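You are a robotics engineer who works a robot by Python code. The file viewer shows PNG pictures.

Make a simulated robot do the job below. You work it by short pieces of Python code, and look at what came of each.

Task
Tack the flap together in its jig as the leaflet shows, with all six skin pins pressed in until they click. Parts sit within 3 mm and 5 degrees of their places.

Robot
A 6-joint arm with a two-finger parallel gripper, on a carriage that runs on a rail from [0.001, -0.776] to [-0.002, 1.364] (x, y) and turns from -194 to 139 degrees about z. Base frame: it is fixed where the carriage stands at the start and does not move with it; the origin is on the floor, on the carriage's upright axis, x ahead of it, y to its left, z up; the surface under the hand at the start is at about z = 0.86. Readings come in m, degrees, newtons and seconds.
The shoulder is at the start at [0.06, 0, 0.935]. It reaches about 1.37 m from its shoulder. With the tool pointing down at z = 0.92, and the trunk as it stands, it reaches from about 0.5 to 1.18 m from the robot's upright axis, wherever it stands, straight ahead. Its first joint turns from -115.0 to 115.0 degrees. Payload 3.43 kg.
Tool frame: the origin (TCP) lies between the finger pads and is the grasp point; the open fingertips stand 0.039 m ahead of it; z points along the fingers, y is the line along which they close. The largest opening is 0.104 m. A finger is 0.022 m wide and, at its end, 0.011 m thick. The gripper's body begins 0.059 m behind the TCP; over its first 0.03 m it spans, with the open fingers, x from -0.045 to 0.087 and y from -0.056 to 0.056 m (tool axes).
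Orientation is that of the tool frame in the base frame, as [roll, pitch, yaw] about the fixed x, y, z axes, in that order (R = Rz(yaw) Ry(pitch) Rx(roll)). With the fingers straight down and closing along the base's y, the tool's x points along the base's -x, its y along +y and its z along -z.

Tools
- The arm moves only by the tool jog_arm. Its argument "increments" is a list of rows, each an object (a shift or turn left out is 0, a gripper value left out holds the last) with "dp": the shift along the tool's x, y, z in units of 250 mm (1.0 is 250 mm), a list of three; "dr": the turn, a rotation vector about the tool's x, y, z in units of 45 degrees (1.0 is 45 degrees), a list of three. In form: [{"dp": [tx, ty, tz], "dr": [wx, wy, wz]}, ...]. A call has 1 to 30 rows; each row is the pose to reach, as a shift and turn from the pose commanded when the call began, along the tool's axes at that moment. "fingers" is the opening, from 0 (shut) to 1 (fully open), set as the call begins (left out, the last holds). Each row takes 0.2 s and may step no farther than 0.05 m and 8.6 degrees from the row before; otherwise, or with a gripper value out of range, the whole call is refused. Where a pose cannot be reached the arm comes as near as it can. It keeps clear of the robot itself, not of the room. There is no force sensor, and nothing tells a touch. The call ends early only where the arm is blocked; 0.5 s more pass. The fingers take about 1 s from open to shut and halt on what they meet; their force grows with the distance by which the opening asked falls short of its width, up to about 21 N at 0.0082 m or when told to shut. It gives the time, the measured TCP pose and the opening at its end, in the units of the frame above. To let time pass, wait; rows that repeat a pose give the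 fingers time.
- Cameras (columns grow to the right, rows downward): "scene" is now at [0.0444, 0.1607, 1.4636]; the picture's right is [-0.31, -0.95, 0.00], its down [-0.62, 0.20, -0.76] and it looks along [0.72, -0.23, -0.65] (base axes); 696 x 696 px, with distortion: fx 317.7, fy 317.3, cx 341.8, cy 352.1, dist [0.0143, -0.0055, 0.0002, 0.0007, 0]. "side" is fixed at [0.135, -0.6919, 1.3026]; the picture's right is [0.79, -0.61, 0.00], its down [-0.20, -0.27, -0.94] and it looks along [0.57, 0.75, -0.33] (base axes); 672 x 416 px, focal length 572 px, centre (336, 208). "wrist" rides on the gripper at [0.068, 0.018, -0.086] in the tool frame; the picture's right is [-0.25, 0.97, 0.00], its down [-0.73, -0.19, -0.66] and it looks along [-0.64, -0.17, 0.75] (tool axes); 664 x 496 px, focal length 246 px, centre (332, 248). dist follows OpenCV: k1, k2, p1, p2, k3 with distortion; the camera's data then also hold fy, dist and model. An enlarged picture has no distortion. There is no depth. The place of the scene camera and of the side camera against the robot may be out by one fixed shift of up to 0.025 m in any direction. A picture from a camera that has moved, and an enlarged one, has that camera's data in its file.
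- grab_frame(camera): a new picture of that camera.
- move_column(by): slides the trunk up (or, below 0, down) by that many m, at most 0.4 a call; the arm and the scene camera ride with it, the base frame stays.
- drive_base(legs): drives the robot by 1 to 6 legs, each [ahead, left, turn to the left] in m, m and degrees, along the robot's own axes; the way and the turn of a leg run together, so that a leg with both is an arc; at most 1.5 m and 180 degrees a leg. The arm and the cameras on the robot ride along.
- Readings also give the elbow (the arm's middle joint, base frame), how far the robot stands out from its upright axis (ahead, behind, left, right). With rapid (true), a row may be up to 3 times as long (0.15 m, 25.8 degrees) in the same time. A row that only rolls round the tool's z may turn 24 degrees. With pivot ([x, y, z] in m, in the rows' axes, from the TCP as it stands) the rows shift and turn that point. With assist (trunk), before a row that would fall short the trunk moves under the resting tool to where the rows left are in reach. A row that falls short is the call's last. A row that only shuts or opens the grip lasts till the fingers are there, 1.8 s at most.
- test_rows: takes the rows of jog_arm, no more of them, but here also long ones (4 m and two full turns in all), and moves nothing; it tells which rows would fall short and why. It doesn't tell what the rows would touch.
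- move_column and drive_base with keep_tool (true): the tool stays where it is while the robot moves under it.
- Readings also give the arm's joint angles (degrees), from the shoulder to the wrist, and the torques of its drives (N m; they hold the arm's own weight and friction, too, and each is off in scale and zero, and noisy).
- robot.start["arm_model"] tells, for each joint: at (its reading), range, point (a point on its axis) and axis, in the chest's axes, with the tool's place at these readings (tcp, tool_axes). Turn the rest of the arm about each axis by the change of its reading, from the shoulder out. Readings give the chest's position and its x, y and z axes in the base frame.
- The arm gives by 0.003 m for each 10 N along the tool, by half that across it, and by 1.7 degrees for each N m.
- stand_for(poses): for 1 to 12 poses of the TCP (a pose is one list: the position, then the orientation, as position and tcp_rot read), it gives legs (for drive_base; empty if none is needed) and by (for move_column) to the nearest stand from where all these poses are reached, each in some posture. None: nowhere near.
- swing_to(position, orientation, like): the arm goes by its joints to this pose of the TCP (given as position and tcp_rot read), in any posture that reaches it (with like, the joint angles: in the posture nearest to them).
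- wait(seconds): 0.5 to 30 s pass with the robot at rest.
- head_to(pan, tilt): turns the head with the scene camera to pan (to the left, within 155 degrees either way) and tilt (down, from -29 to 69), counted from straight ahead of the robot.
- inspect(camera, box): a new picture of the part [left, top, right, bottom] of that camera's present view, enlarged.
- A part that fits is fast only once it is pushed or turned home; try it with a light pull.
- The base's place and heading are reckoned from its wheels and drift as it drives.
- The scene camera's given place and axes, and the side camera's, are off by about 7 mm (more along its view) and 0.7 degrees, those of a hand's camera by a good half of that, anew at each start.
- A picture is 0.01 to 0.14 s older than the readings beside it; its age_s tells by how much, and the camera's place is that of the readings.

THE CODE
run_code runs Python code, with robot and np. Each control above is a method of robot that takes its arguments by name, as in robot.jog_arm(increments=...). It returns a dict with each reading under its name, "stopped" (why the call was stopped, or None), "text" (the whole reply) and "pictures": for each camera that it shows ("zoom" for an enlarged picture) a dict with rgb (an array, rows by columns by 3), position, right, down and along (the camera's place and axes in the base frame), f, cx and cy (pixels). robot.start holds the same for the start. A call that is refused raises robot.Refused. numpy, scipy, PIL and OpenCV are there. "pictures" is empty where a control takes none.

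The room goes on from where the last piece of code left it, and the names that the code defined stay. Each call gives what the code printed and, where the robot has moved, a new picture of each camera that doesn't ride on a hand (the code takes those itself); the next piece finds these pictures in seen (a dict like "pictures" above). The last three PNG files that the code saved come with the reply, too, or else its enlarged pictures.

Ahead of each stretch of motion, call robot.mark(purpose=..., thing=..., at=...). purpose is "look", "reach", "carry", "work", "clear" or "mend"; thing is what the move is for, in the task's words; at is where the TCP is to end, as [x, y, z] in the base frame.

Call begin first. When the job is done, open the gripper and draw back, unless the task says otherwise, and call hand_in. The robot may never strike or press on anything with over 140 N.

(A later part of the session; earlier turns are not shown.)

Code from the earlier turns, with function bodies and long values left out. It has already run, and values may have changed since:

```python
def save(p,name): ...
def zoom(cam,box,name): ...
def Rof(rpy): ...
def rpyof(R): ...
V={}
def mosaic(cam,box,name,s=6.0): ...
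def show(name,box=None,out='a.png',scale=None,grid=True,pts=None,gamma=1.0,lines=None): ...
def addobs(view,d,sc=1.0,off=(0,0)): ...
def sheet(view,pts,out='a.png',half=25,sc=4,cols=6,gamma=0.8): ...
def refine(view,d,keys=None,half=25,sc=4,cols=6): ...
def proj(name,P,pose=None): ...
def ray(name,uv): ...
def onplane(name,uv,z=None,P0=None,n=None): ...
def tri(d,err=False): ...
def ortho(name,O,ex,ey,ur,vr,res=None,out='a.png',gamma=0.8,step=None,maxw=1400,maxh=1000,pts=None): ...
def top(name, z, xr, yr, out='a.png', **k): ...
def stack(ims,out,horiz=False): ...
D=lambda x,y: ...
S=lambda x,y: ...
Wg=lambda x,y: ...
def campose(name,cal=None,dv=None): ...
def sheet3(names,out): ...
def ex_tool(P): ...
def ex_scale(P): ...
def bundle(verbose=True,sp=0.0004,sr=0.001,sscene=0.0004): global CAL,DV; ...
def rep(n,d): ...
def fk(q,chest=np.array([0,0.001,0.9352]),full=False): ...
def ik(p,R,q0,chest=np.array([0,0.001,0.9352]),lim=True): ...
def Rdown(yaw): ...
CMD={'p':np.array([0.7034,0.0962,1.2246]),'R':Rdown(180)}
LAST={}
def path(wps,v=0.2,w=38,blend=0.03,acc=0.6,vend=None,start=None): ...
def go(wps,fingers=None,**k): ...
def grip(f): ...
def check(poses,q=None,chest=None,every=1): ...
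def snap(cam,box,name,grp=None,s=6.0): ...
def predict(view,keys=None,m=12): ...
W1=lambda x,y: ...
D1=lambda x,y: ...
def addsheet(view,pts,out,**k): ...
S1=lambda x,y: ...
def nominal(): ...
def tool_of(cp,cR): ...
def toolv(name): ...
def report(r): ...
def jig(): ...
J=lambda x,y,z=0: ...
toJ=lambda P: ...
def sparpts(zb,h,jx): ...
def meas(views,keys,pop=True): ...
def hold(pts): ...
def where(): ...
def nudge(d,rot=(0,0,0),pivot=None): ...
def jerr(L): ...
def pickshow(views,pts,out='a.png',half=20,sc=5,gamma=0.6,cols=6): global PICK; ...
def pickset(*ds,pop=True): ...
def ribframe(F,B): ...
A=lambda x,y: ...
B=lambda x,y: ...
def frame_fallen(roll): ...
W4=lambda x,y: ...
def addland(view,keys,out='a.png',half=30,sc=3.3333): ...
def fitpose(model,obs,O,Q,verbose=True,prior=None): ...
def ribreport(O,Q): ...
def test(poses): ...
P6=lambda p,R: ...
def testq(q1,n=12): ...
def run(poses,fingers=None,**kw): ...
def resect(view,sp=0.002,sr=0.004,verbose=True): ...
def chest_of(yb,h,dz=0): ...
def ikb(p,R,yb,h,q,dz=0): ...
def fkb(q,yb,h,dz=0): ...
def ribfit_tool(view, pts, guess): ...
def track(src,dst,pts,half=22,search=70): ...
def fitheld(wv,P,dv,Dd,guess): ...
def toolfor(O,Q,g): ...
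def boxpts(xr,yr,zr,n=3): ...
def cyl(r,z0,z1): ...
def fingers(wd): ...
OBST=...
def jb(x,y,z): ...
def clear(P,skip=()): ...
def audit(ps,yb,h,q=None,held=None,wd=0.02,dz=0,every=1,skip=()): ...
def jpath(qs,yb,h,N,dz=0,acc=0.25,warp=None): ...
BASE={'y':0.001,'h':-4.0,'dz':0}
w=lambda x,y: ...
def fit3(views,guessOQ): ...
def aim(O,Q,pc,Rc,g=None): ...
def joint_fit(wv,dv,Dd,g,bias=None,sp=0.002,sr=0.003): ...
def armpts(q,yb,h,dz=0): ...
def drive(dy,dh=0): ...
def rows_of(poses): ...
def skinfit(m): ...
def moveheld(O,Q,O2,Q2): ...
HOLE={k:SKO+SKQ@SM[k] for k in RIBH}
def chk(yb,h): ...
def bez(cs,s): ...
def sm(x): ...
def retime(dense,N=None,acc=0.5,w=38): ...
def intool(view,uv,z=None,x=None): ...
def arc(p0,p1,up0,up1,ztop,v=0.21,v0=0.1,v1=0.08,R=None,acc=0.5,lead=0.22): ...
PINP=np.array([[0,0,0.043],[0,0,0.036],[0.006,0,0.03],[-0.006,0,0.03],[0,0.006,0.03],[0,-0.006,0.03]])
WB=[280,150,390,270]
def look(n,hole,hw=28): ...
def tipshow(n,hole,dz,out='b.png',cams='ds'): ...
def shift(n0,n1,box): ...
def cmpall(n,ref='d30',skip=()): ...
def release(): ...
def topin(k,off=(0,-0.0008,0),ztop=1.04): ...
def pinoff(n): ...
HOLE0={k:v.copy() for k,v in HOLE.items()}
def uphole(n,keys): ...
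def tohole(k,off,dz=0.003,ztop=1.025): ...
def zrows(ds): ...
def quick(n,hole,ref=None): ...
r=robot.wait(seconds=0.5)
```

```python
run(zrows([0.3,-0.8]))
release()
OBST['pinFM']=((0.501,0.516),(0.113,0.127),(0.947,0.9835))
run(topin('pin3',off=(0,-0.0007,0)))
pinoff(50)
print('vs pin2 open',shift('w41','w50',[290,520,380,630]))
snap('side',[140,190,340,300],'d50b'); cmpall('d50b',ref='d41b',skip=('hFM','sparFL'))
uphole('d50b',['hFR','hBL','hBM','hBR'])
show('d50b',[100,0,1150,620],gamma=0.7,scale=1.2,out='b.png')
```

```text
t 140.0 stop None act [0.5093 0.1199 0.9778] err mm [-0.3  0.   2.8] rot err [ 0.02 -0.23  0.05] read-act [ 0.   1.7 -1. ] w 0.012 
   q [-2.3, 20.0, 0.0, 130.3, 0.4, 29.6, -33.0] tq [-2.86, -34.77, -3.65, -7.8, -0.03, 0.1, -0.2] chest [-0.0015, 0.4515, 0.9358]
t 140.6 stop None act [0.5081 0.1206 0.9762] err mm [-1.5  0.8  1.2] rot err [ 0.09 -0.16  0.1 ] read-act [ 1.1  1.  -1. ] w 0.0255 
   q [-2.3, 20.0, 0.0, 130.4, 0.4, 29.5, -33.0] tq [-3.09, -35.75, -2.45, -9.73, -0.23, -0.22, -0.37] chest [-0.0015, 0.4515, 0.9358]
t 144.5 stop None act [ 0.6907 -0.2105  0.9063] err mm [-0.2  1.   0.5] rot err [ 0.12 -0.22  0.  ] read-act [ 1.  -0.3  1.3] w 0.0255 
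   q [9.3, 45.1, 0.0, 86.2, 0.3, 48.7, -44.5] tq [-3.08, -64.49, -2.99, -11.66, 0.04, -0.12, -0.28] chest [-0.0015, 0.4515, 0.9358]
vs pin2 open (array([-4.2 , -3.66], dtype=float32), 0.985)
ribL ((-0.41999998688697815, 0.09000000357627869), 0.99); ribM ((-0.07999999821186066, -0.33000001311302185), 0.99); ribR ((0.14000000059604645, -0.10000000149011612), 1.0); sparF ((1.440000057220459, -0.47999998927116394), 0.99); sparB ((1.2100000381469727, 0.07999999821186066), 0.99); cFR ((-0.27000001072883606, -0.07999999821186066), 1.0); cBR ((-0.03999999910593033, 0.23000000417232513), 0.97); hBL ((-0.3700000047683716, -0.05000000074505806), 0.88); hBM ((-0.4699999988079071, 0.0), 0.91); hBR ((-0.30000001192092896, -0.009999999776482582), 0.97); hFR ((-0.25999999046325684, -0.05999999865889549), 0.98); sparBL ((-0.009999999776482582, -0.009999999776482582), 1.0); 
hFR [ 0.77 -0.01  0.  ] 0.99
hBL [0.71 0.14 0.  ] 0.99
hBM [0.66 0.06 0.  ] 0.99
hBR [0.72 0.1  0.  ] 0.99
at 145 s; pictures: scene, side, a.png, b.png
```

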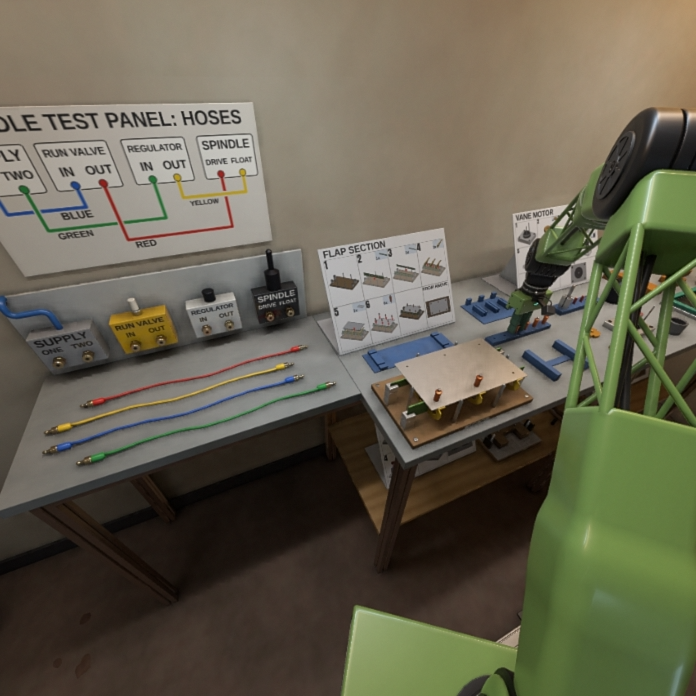

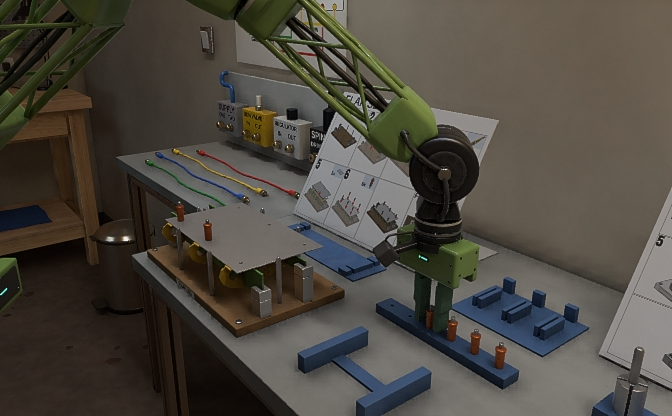

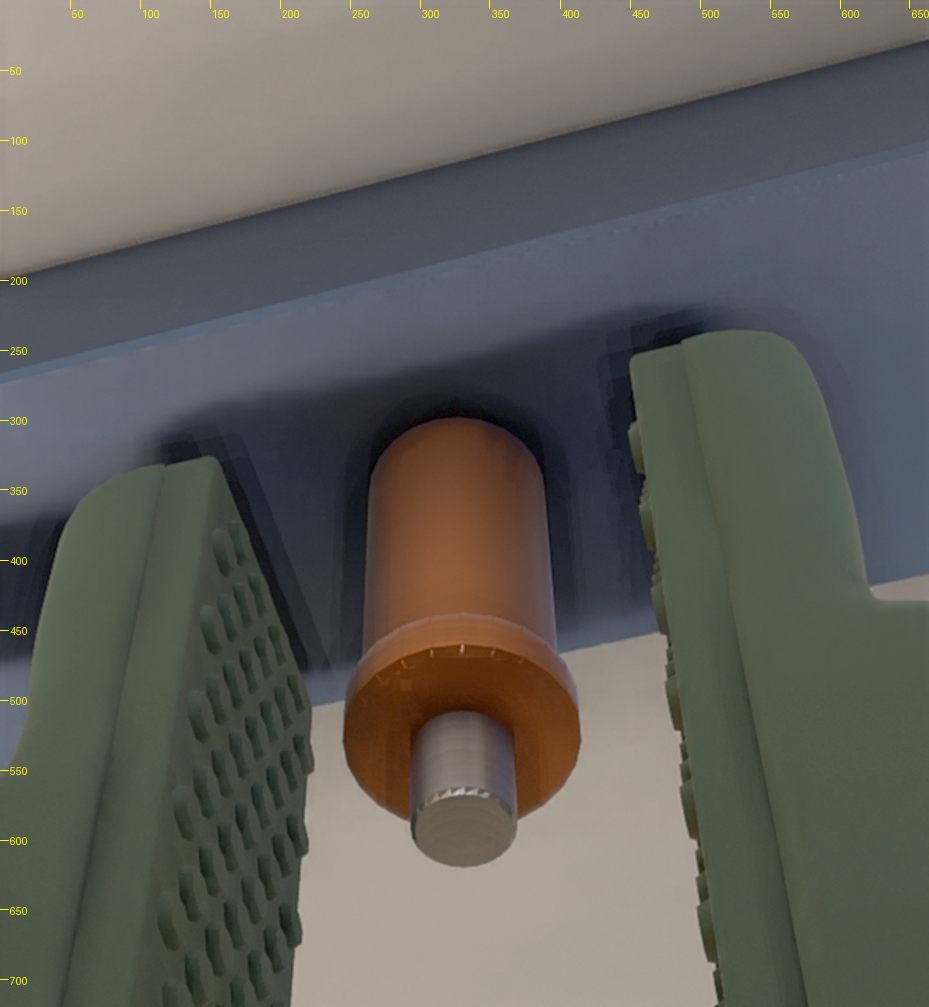

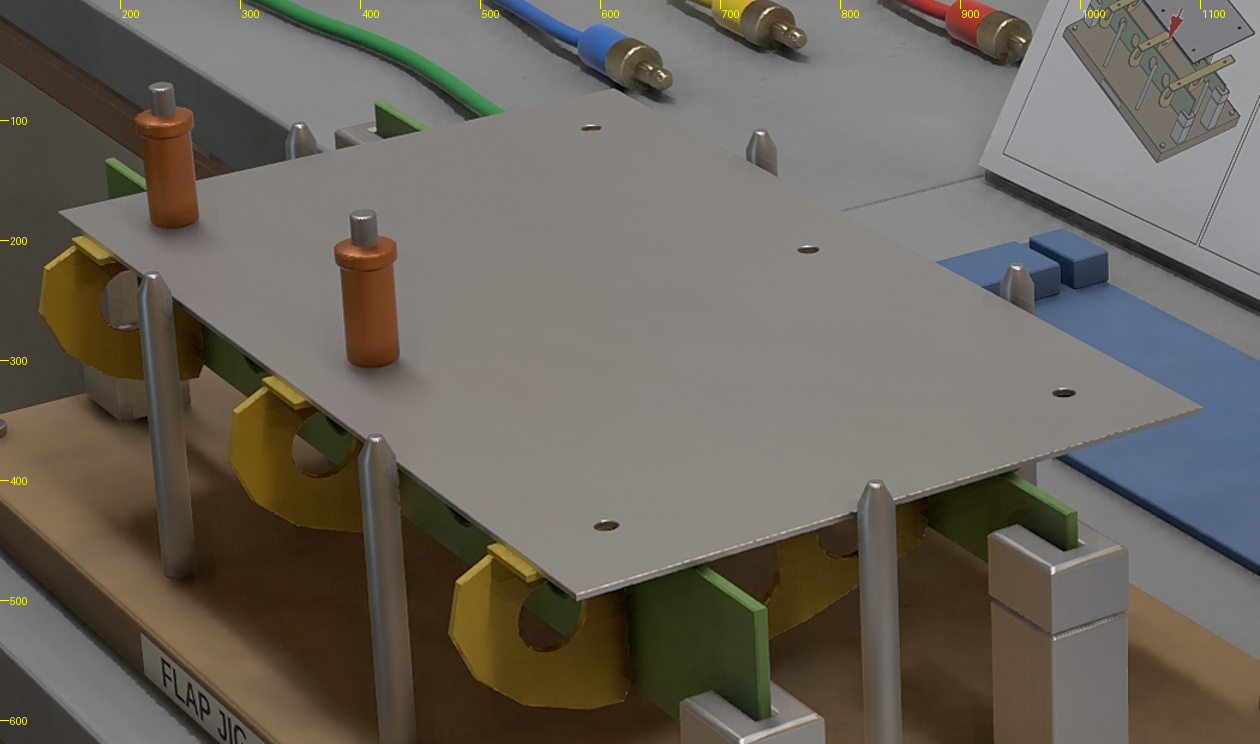

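```python
grip(0.0)
snap('wrist',WB,'w51'); print('vs pin2 in hand',shift('w43','w51',[290,520,375,640]))
if abs(LAST['gripper_width']-0.012)<0.0015:
    run(tohole('hFR',[0.0018,0.0001,0],ztop=1.02))
    look(52,'hFR'); tipshow(52,'hFR',0.003)
```

```text
t 145.3 stop None act [ 0.6907 -0.2105  0.9062] err mm [-0.2  1.   0.4] rot err [ 0.12 -0.22  0.  ] read-act [ 1.  -0.3  1.3] w 0.0118 
   q [9.3, 45.1, 0.0, 86.2, 0.3, 48.7, -44.5] tq [-3.49, -65.01, -3.0, -11.3, -0.07, 0.0, -0.33] chest [-0.0015, 0.4515, 0.9358]
vs pin2 in hand (array([-0.43, -3.21], dtype=float32), 0.917)
t 148.6 stop None act [0.5087 0.011  0.9916] err mm [-1.4  0.9  0.3] rot err [ 0.03 -0.18 -0.03] read-act [1.5 0.8 0.1] w 0.0118 
   q [6.3, 22.7, 0.0, 121.8, 0.3, 35.4, -41.6] tq [-3.09, -40.7, -2.01, -9.04, -0.12, -0.18, -0.36] chest [-0.0016, 0.4515, 0.9358]
scene moved [-0.3 -0.2  0.1]
at 149 s; pictures: scene, side, a.png, b.png
```

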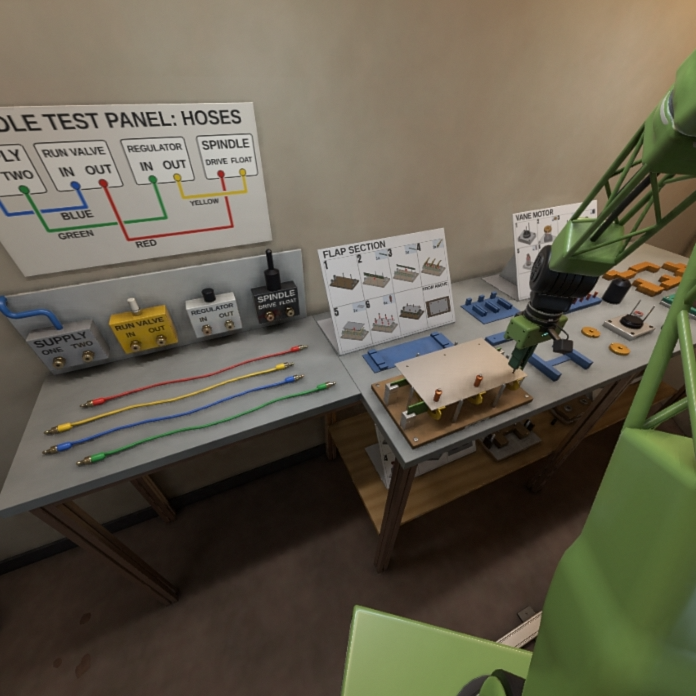

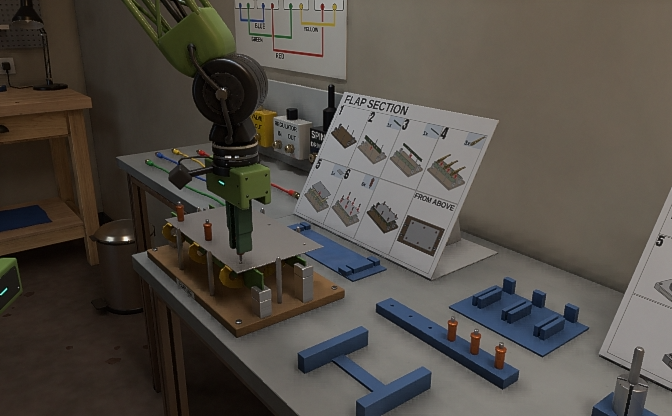

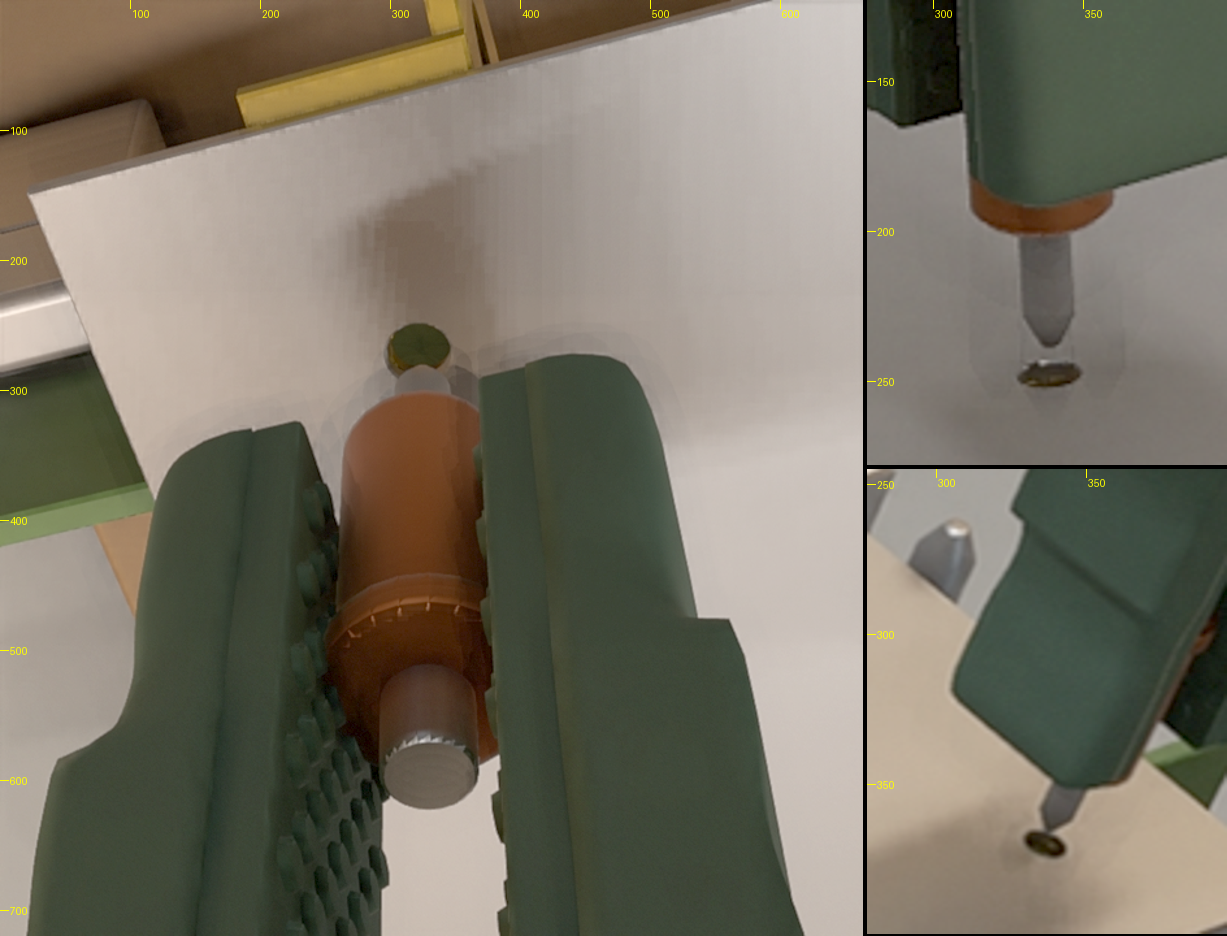

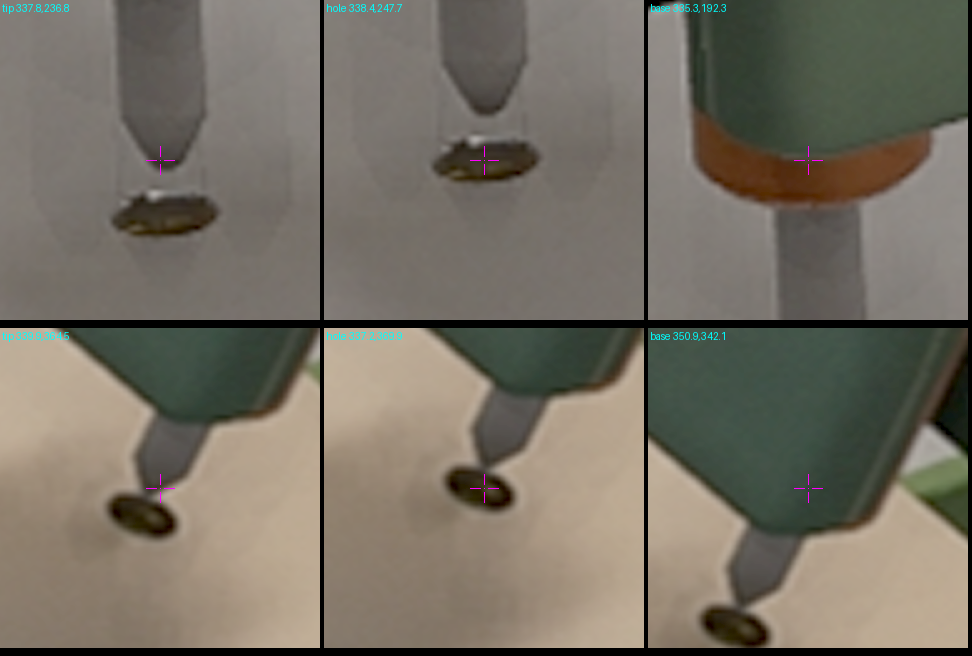

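```python
m=pickset(dict(tip=(164,165),hole=(486,159)),dict(tip=(152,489),hole=(479,489)))
e=m['tip']-m['hole']; print('tip-hole',e*1000)
assert np.abs(e[:2]).max()<0.001
Z0=CMD['p']-e+[0,0,-0.0122]
robot.mark(purpose='work',thing='skin pin',at=[float(x) for x in Z0])
REF='d50b'
h0=(e[2]+0.0122)*1000
run(zrows([h0-1.5,10.5,6,1.5,-2,-4.3,-5.3]))
quick(53,'hFR')
print('pin slip',shift('w52','w53',[290,520,375,640]))
```

```text
tip J [ -56.1431 -118.1015   70.4958] [0.05 0.05]
hole J [ -56.3043 -118.0751   67.7818] [0.05 0.05]
tip-hole [ 0.1614 -0.0255  2.7141]
t 150.2 stop None act [0.5089 0.0104 0.9763] err mm [-1.   0.3  5.2] rot err [-0.08 -0.21 -0.04] read-act [1.3 1.7 0.4] w 0.0118 
   q [6.3, 23.8, 0.0, 122.5, 0.3, 33.6, -41.6] tq [-3.19, -30.91, -3.09, -4.93, -0.22, -0.38, -0.26] chest [-0.0018, 0.4518, 0.9359]
scene moved [-0.7  0.2  0.2]
ribL ((0.28999999165534973, -0.09000000357627869), 0.98); ribM ((0.03999999910593033, -0.20000000298023224), 0.97); ribR ((0.019999999552965164, 0.6399999856948853), 0.84); sparF ((0.3799999952316284, 0.10000000149011612), 0.93); sparB ((-0.15000000596046448, -0.019999999552965164), 0.99); hBL None; hBM ((0.3400000035762787, -0.3400000035762787), 0.82); hBR ((0.6299999952316284, -0.23000000417232513), 0.96); hFM ((0.7400000095367432, 0.1599999964237213), 0.98); 
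pin slip (array([0.06, 0.31], dtype=float32), 0.996)
at 150 s; pictures: scene, side, a.png, b.png
```

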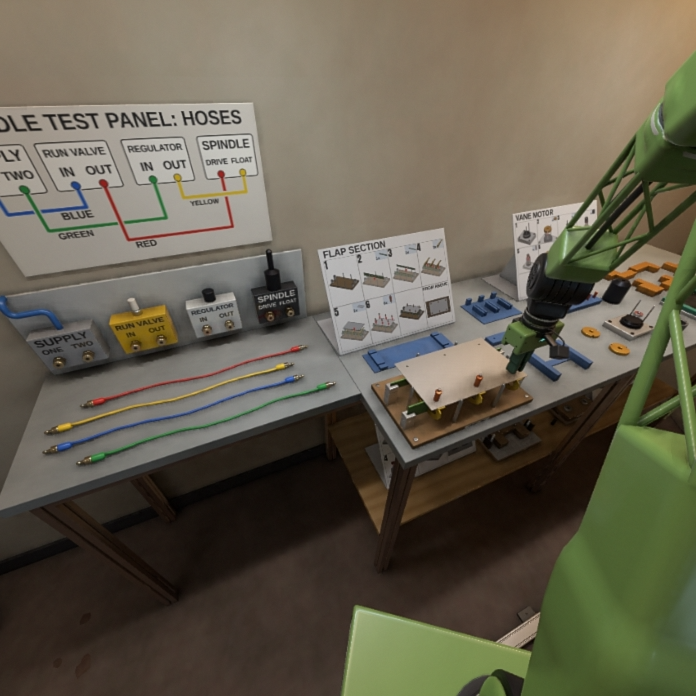

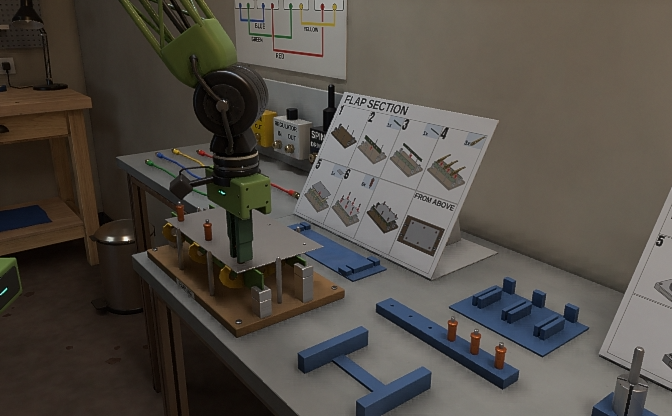

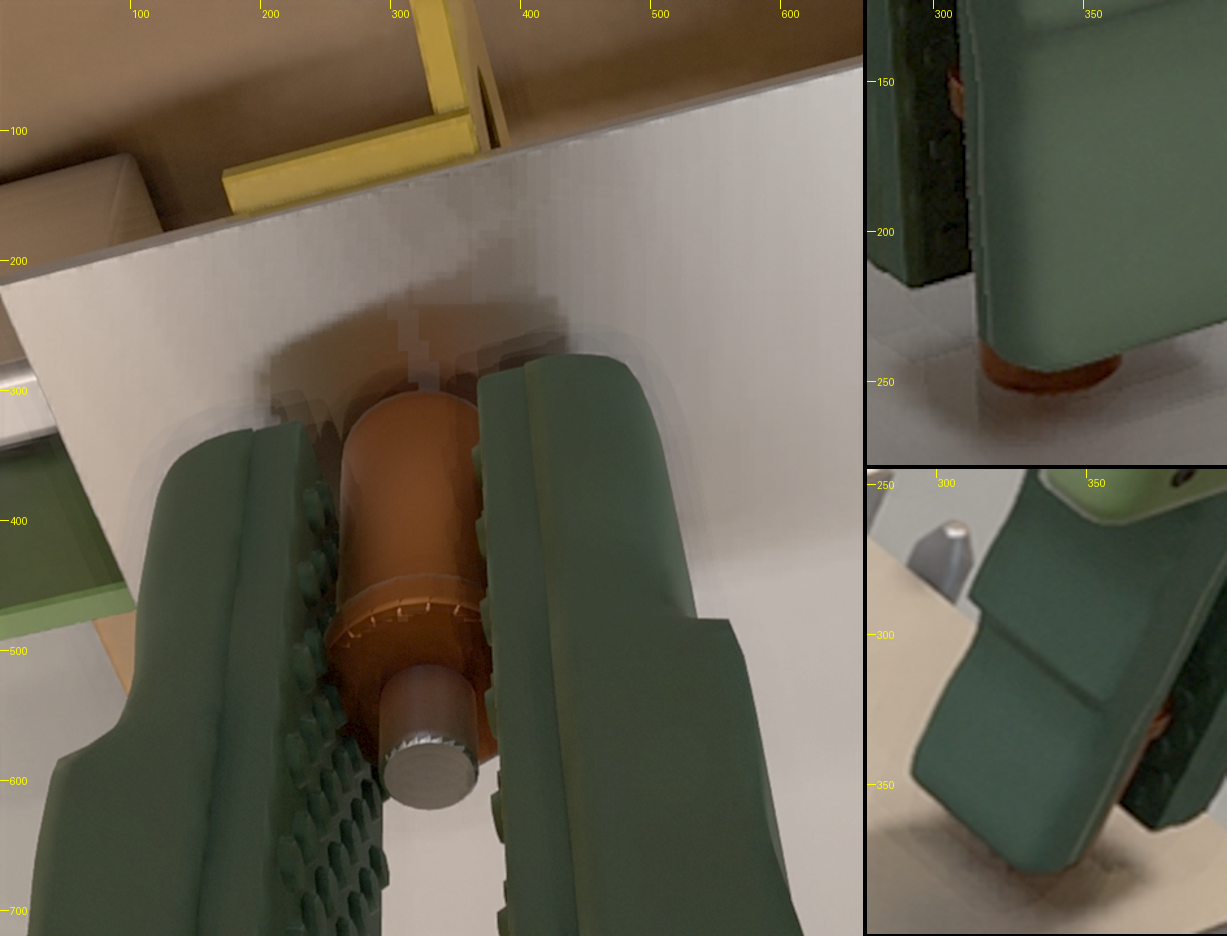

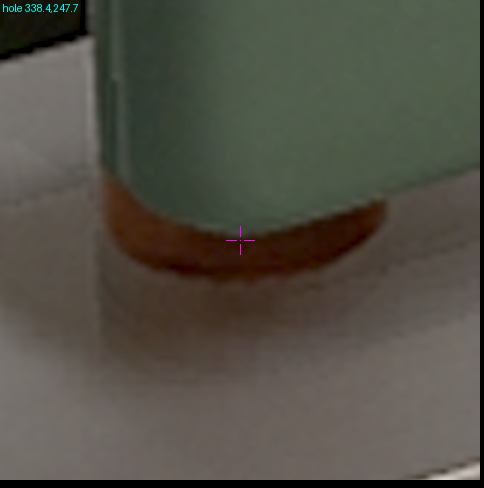

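```python
run(zrows([-2.5,0.5,1.9]))
quick(54,'hFR',53)
print('side finger',shift('d53','d54',[310,205,400,240]))
show('d54b',[100,0,1150,620],gamma=0.7,scale=1.2,out='c.png')
```

```text
t 151.2 stop None act [0.5104 0.0116 0.9783] err mm [0.5 1.5 0. ] rot err [ 0.03 -0.11 -0.08] read-act [-1.1 -0.2  0.3] w 0.0118 
   q [6.3, 23.6, 0.0, 122.5, 0.2, 33.8, -41.5] tq [-3.12, -41.88, -2.1, -8.3, -0.26, -0.1, -0.5] chest [-0.0016, 0.4515, 0.9357]
scene moved [-0.3 -0.2  0. ]
wrist: skin edge (array([-0.35,  0.36], dtype=float32), 0.989) pin (array([-0.03, -0.12], dtype=float32), 1.0)
ribL ((-0.15000000596046448, -1.5700000524520874), 0.98); ribM ((-0.3700000047683716, -3.200000047683716), 0.95); ribR ((-0.8899999856948853, -4.96999979019165), 0.88); sparF ((0.009999999776482582, 0.07000000029802322), 0.93); sparB ((-0.17000000178813934, 0.0), 0.99); hBL None; hBM ((0.1899999976158142, -1.3799999952316284), 0.86); hBR ((0.3799999952316284, -3.2100000381469727), 0.93); hFM ((0.6200000047683716, -2.930000066757202), 0.99); 
side finger (array([-0.72, -5.33], dtype=float32), 0.977)
at 151 s; pictures: scene, side, a.png, b.png, c.png
```

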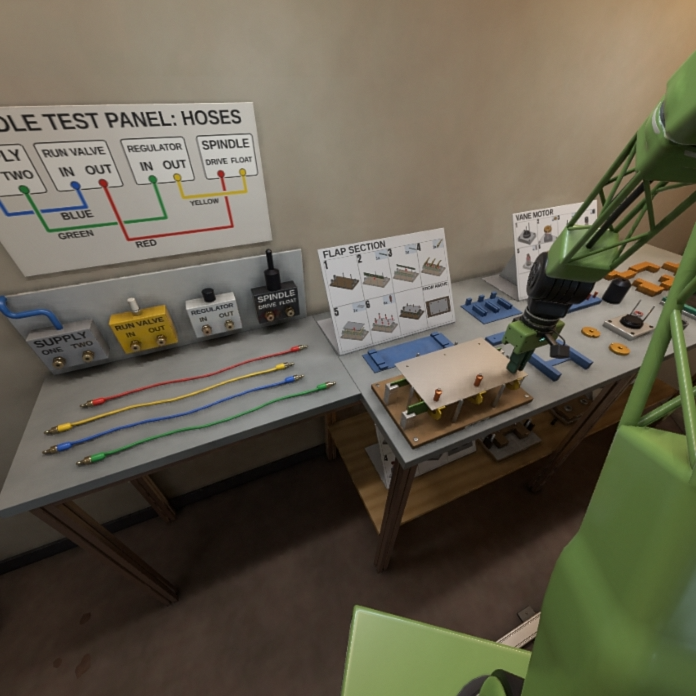

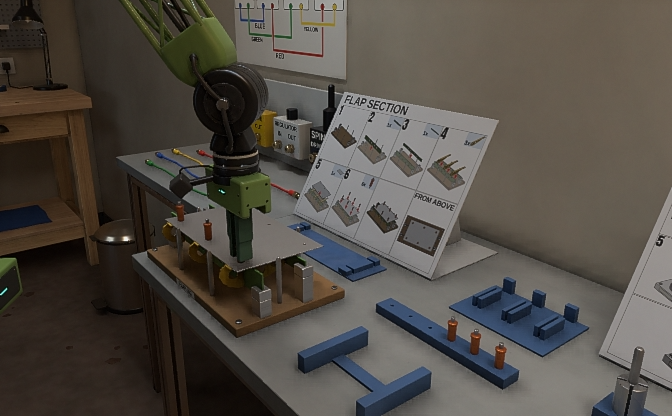

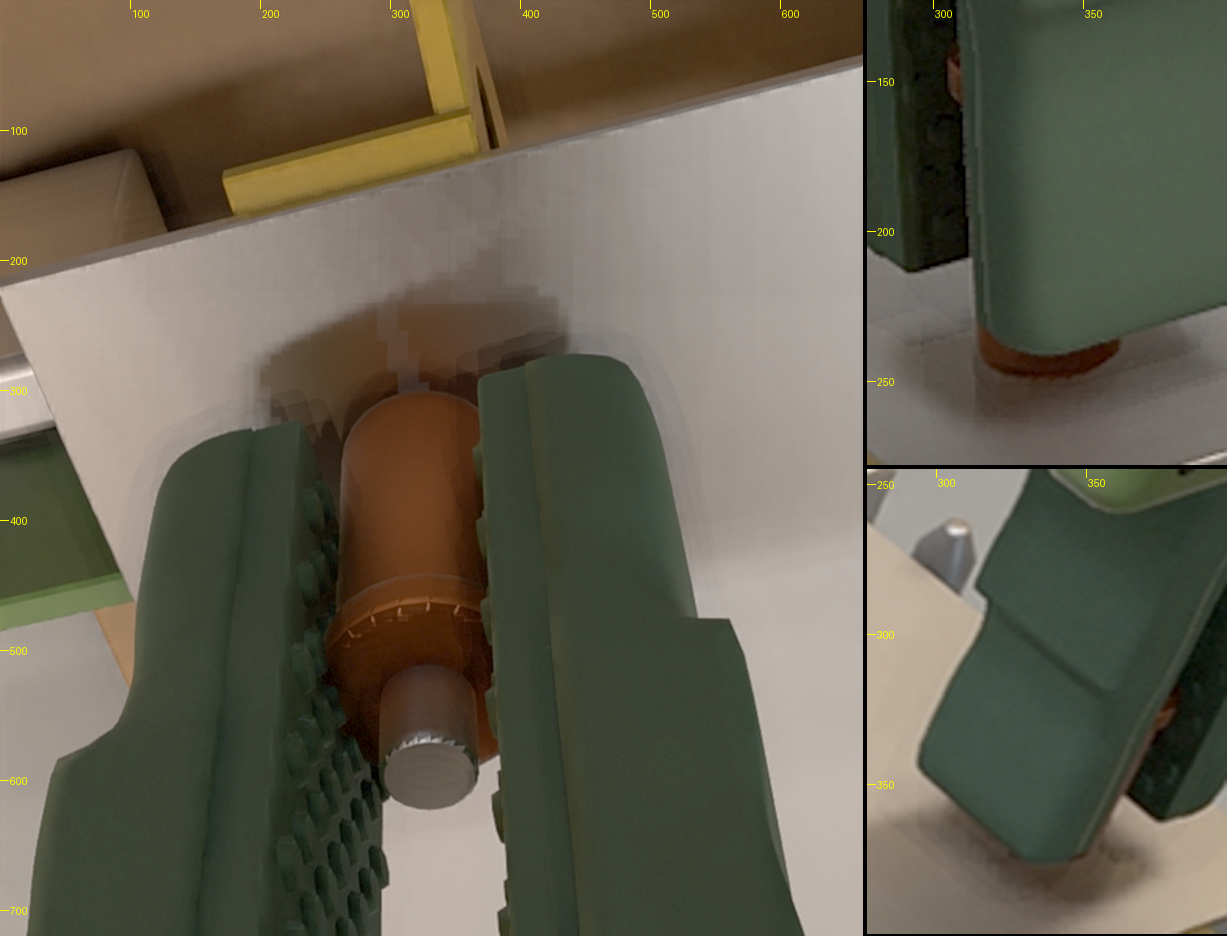

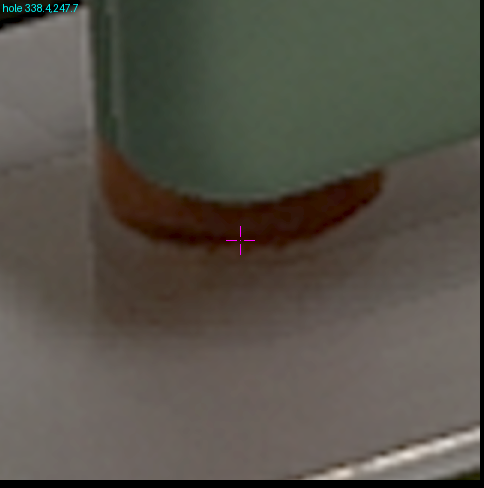

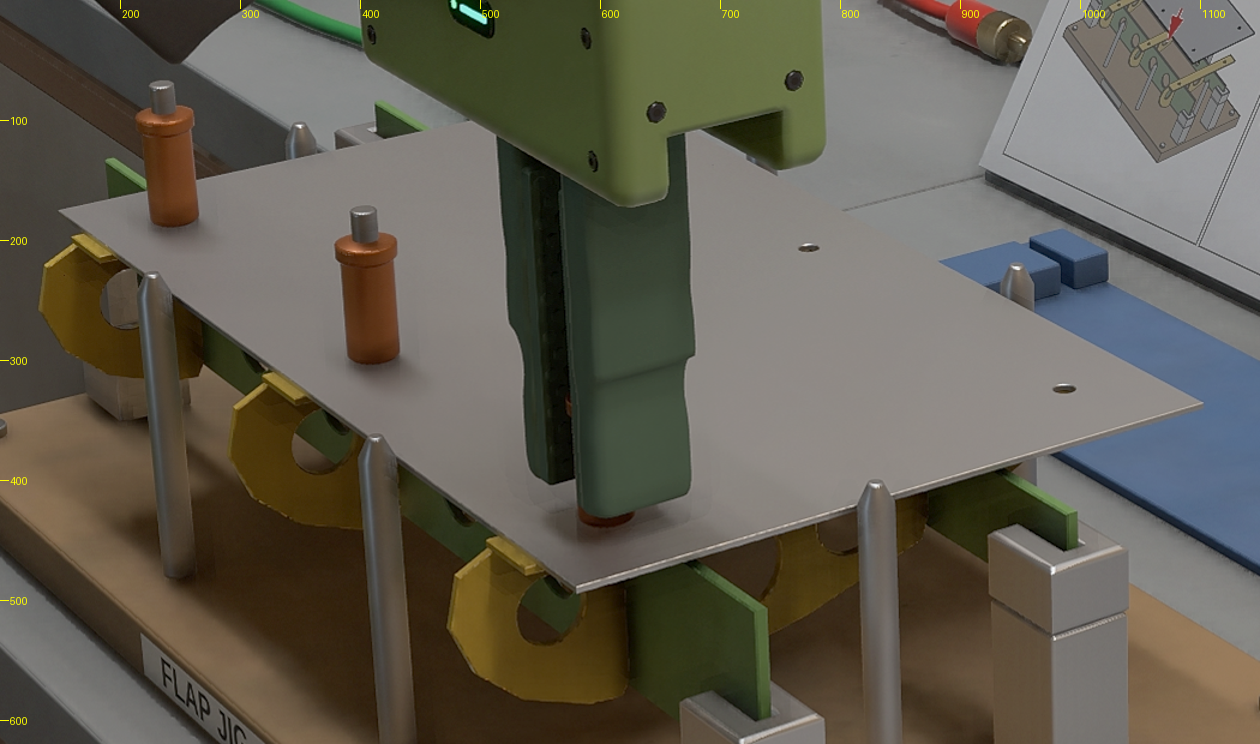

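```python
run(zrows([0.3,-0.8]))
release()
OBST['pinFR']=((0.501,0.516),(0.003,0.017),(0.947,0.9835))
run(topin('pin4',off=(0,-0.0009,0),ztop=1.035))
pinoff(55)
print('vs pin2 open',shift('w41','w55',[290,520,380,630]))
snap('side',[140,190,340,300],'d55b'); cmpall('d55b',ref='d50b',skip=('hFR',))
uphole('d55b',['hBL','hBM','hBR'])
show('d55b',[100,0,1150,620],gamma=0.7,scale=1.2,out='b.png')
snap('scene',[360,290,560,455],'s55'); V['s55'].update(position=V['s31']['position'].copy(),R=V['s31']['R'].copy(),grp='s31')
tops={'t'+k:HOLE0[k]+[0.0008,0,0.0365] for k in ('hFL','hFM','hFR')}; tops.update({k:HOLE[k] for k in ('hBL','hBM','hBR')})
pickshow(['d55b','s55'],tops,half=16,sc=6,out='c.png')
```

```text
t 151.7 stop None act [0.5091 0.0107 0.9762] err mm [-0.8  0.6  0.6] rot err [ 0.07 -0.19 -0.01] read-act [1.9 1.1 1.8] w 0.0118 
   q [6.3, 23.7, 0.0, 122.5, 0.3, 33.7, -41.6] tq [-4.3, -38.61, -2.6, -8.71, -0.18, -0.14, -0.18] chest [-0.0016, 0.4515, 0.9358]
t 152.3 stop None act [0.5093 0.0108 0.975 ] err mm [-0.6  0.7 -0.5] rot err [ 0.   -0.21 -0.06] read-act [1.6 1.4 1.1] w 0.0255 
   q [6.3, 23.8, 0.0, 122.6, 0.3, 33.6, -41.6] tq [-3.18, -41.14, -2.71, -8.2, -0.18, -0.1, -0.39] chest [-0.0015, 0.4515, 0.9358]
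t 155.9 stop None act [ 0.6892 -0.2516  0.9068] err mm [-2.  0.  1.] rot err [ 0.09 -0.19 -0.06] read-act [ 0.9 -0.1 -0.7] w 0.0255 
   q [11.1, 47.2, 0.0, 81.3, 0.3, 51.5, -46.3] tq [-1.93, -67.38, -1.76, -11.87, -0.14, -0.11, -0.38] chest [-0.0015, 0.4515, 0.9358]
vs pin2 open (array([13.42,  3.45], dtype=float32), 0.962)
ribL ((0.2199999988079071, -0.18000000715255737), 0.99); ribM ((0.6000000238418579, 0.1599999964237213), 1.0); ribR ((-0.07000000029802322, 0.07000000029802322), 0.98); sparF ((0.07999999821186066, 0.07999999821186066), 1.0); sparB ((0.11999999731779099, -0.0), 1.0); cFR ((0.5699999928474426, 0.05000000074505806), 1.0); cBR ((1.100000023841858, 0.3100000023841858), 0.97); hBL ((0.27000001072883606, 0.009999999776482582), 0.95); hBM ((0.44999998807907104, -0.07000000029802322), 0.88); hBR ((0.6200000047683716, -0.10999999940395355), 0.99); hFM ((0.6700000166893005, 0.14000000059604645), 1.0); sparFL ((0.2800000011920929, 0.18000000715255737), 0.99); sparBL ((0.10999999940395355, -0.009999999776482582), 1.0); 
hBL [0.77 0.09 0.  ] 0.98
hBM [0.79 0.02 0.  ] 0.94
hBR [0.89 0.04 0.  ] 0.99
at 156 s; pictures: scene, side, a.png, b.png, c.png
```

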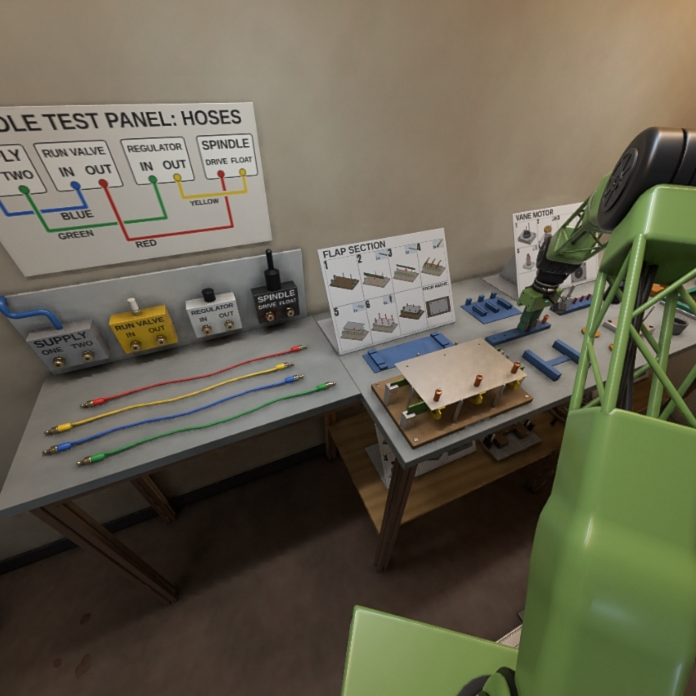

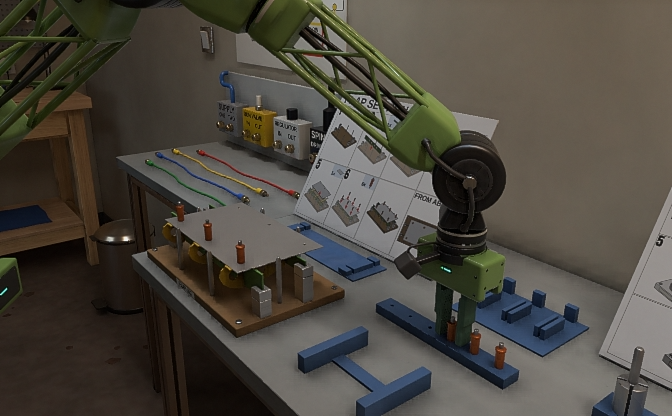

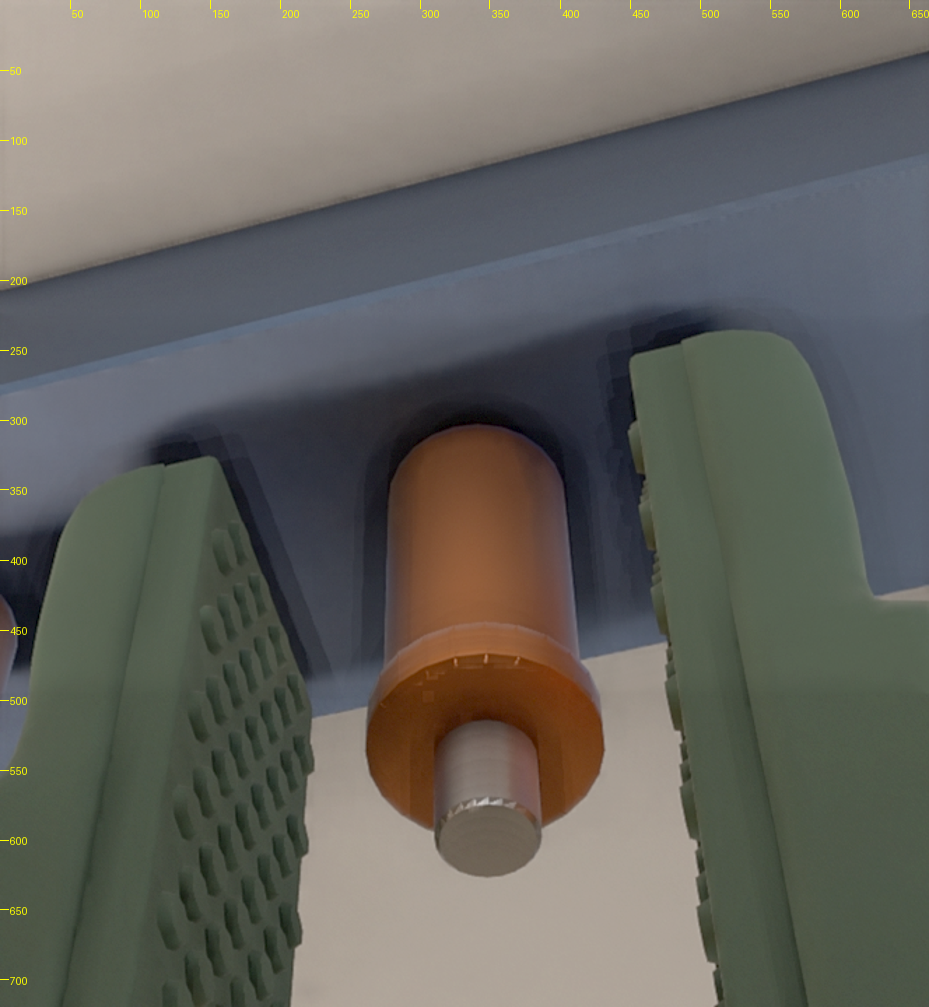

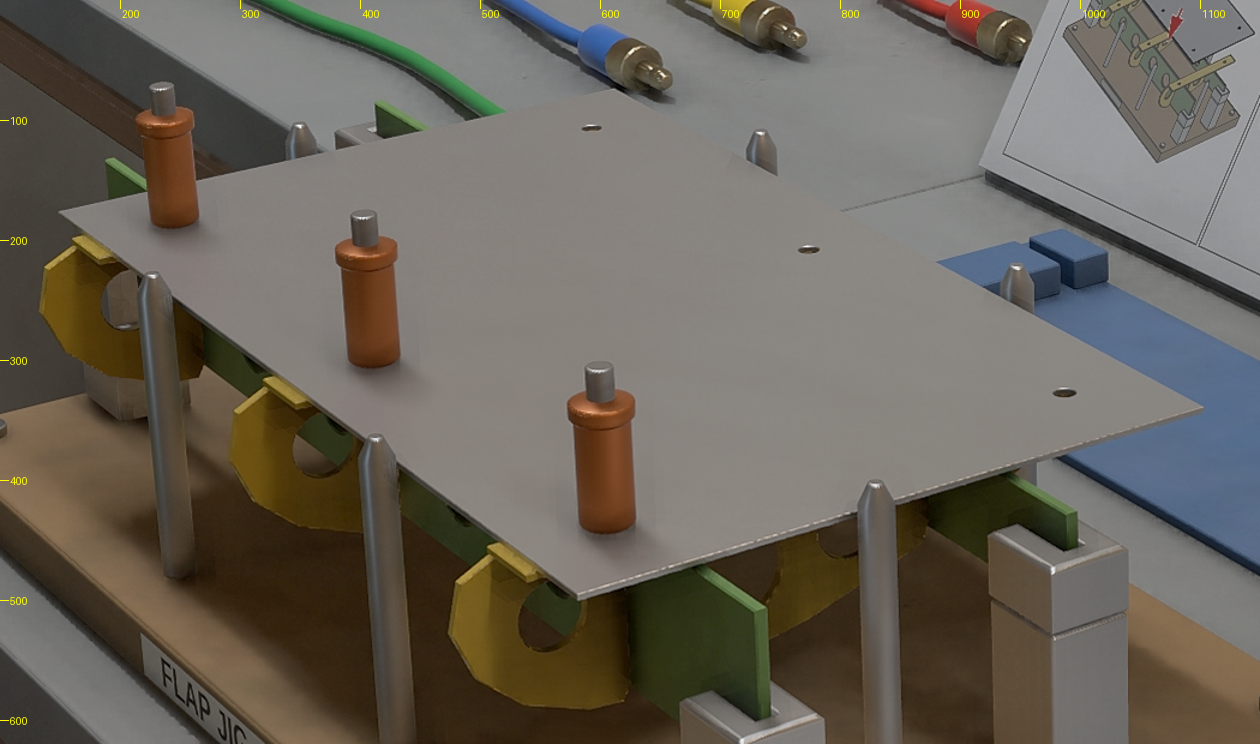

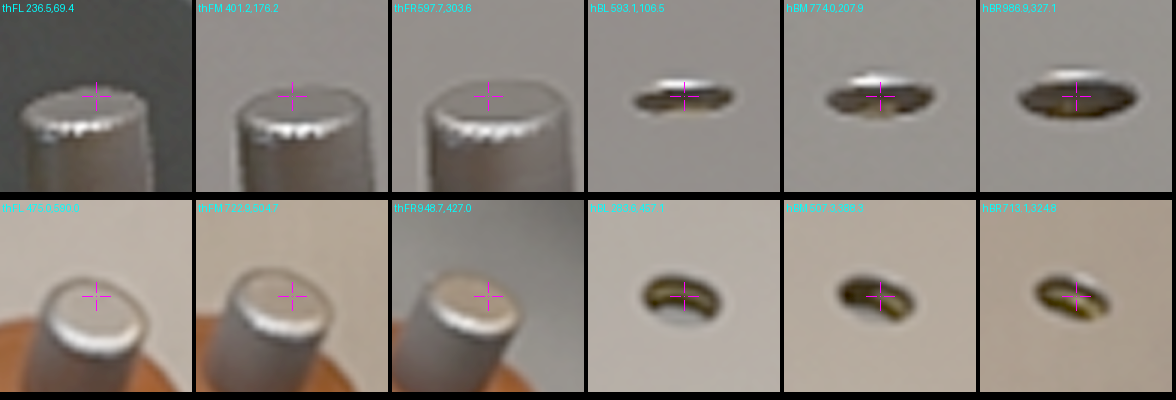

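```python
pz=nudge([0,0.001,0]); run([pz,pz],fingers=0.0)
snap('wrist',WB,'w56'); print('vs pin2 in hand',shift('w43','w56',[290,520,375,640]))
if abs(LAST['gripper_width']-0.012)<0.0015:
    ps=tohole('hBL',[0.0011,0.0001,0],ztop=1.02)
    audit(ps,BASE['y'],BASE['h'],held=PINP,wd=0.012,skip=('pins',),every=3)
    run(ps)
    look(57,'hBL'); tipshow(57,'hBL',0.003)
```

```text
t 156.6 stop None act [ 0.6894 -0.2504  0.9071] err mm [-1.7  0.3  1.3] rot err [-0.01 -0.27  0.01] read-act [ 0.9 -0.7 -2.8] w 0.0118 
   q [11.1, 47.1, 0.0, 81.5, 0.3, 51.4, -46.3] tq [-2.98, -67.57, -2.41, -11.68, -0.48, 0.44, -0.48] chest [-0.0015, 0.4515, 0.9358]
vs pin2 in hand (array([-0.34,  2.14], dtype=float32), 0.892)
0 [ 0.691 -0.251  0.91 ] [ 11.  47.  81.   0.  52. -46.] st  0  | body    99 rack     fing    28 bench    arm   181 leaflet  held     6 bench   
3 [ 0.69  -0.246  0.965] [ 11.  44.  80.   0.  56. -46.] st  2  | body   148 rack     fing    84 bench    arm   210 leaflet  held    62 bench   
6 [ 0.678 -0.153  1.02 ] [  7.  36.  89.   0.  55. -42.] st  5  | body   154 skin     fing   128 forkB-1  arm   249 leaflet  held   116 bench   
9 [ 0.661 -0.032  1.02 ] [  1.  30. 102.   0.  48. -36.] st  4  | body   121 pinFR    fing    51 skin     arm   237 pinFR    held    37 skin    
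12 [0.644 0.089 1.02 ] [ -6.  25. 112.   0.  43. -29.] st  3  | body   116 pinFM    fing    44 pBR      arm   226 pinFR    held    29 pBR     
15 [0.628 0.207 1.013] [-15.  21. 120.   0.  38. -20.] st  3  | body   106 pinFL    fing    38 pBL      arm   216 pinFM    held    23 skin    
18 [0.625 0.23  0.991] [-17.  22. 123.   0.  35. -18.] st  0  | body    84 pinFL    fing    22 skin     arm   195 pinFL    held     1 skin    
t 160.8 stop None act [0.6237 0.2314 0.9926] err mm [-1.2  1.   1.3] rot err [ 0.05 -0.24 -0.04] read-act [0.1 1.3 0.3] w 0.0118 
   q [-17.2, 22.1, 0.0, 122.9, 0.3, 34.9, -18.1] tq [-2.81, -39.79, -4.05, -8.09, -0.33, -0.2, -0.37] chest [-0.0015, 0.4515, 0.9358]
scene moved [-0.2 -0.2  0.1]
at 161 s; pictures: scene, side, a.png, b.png
```

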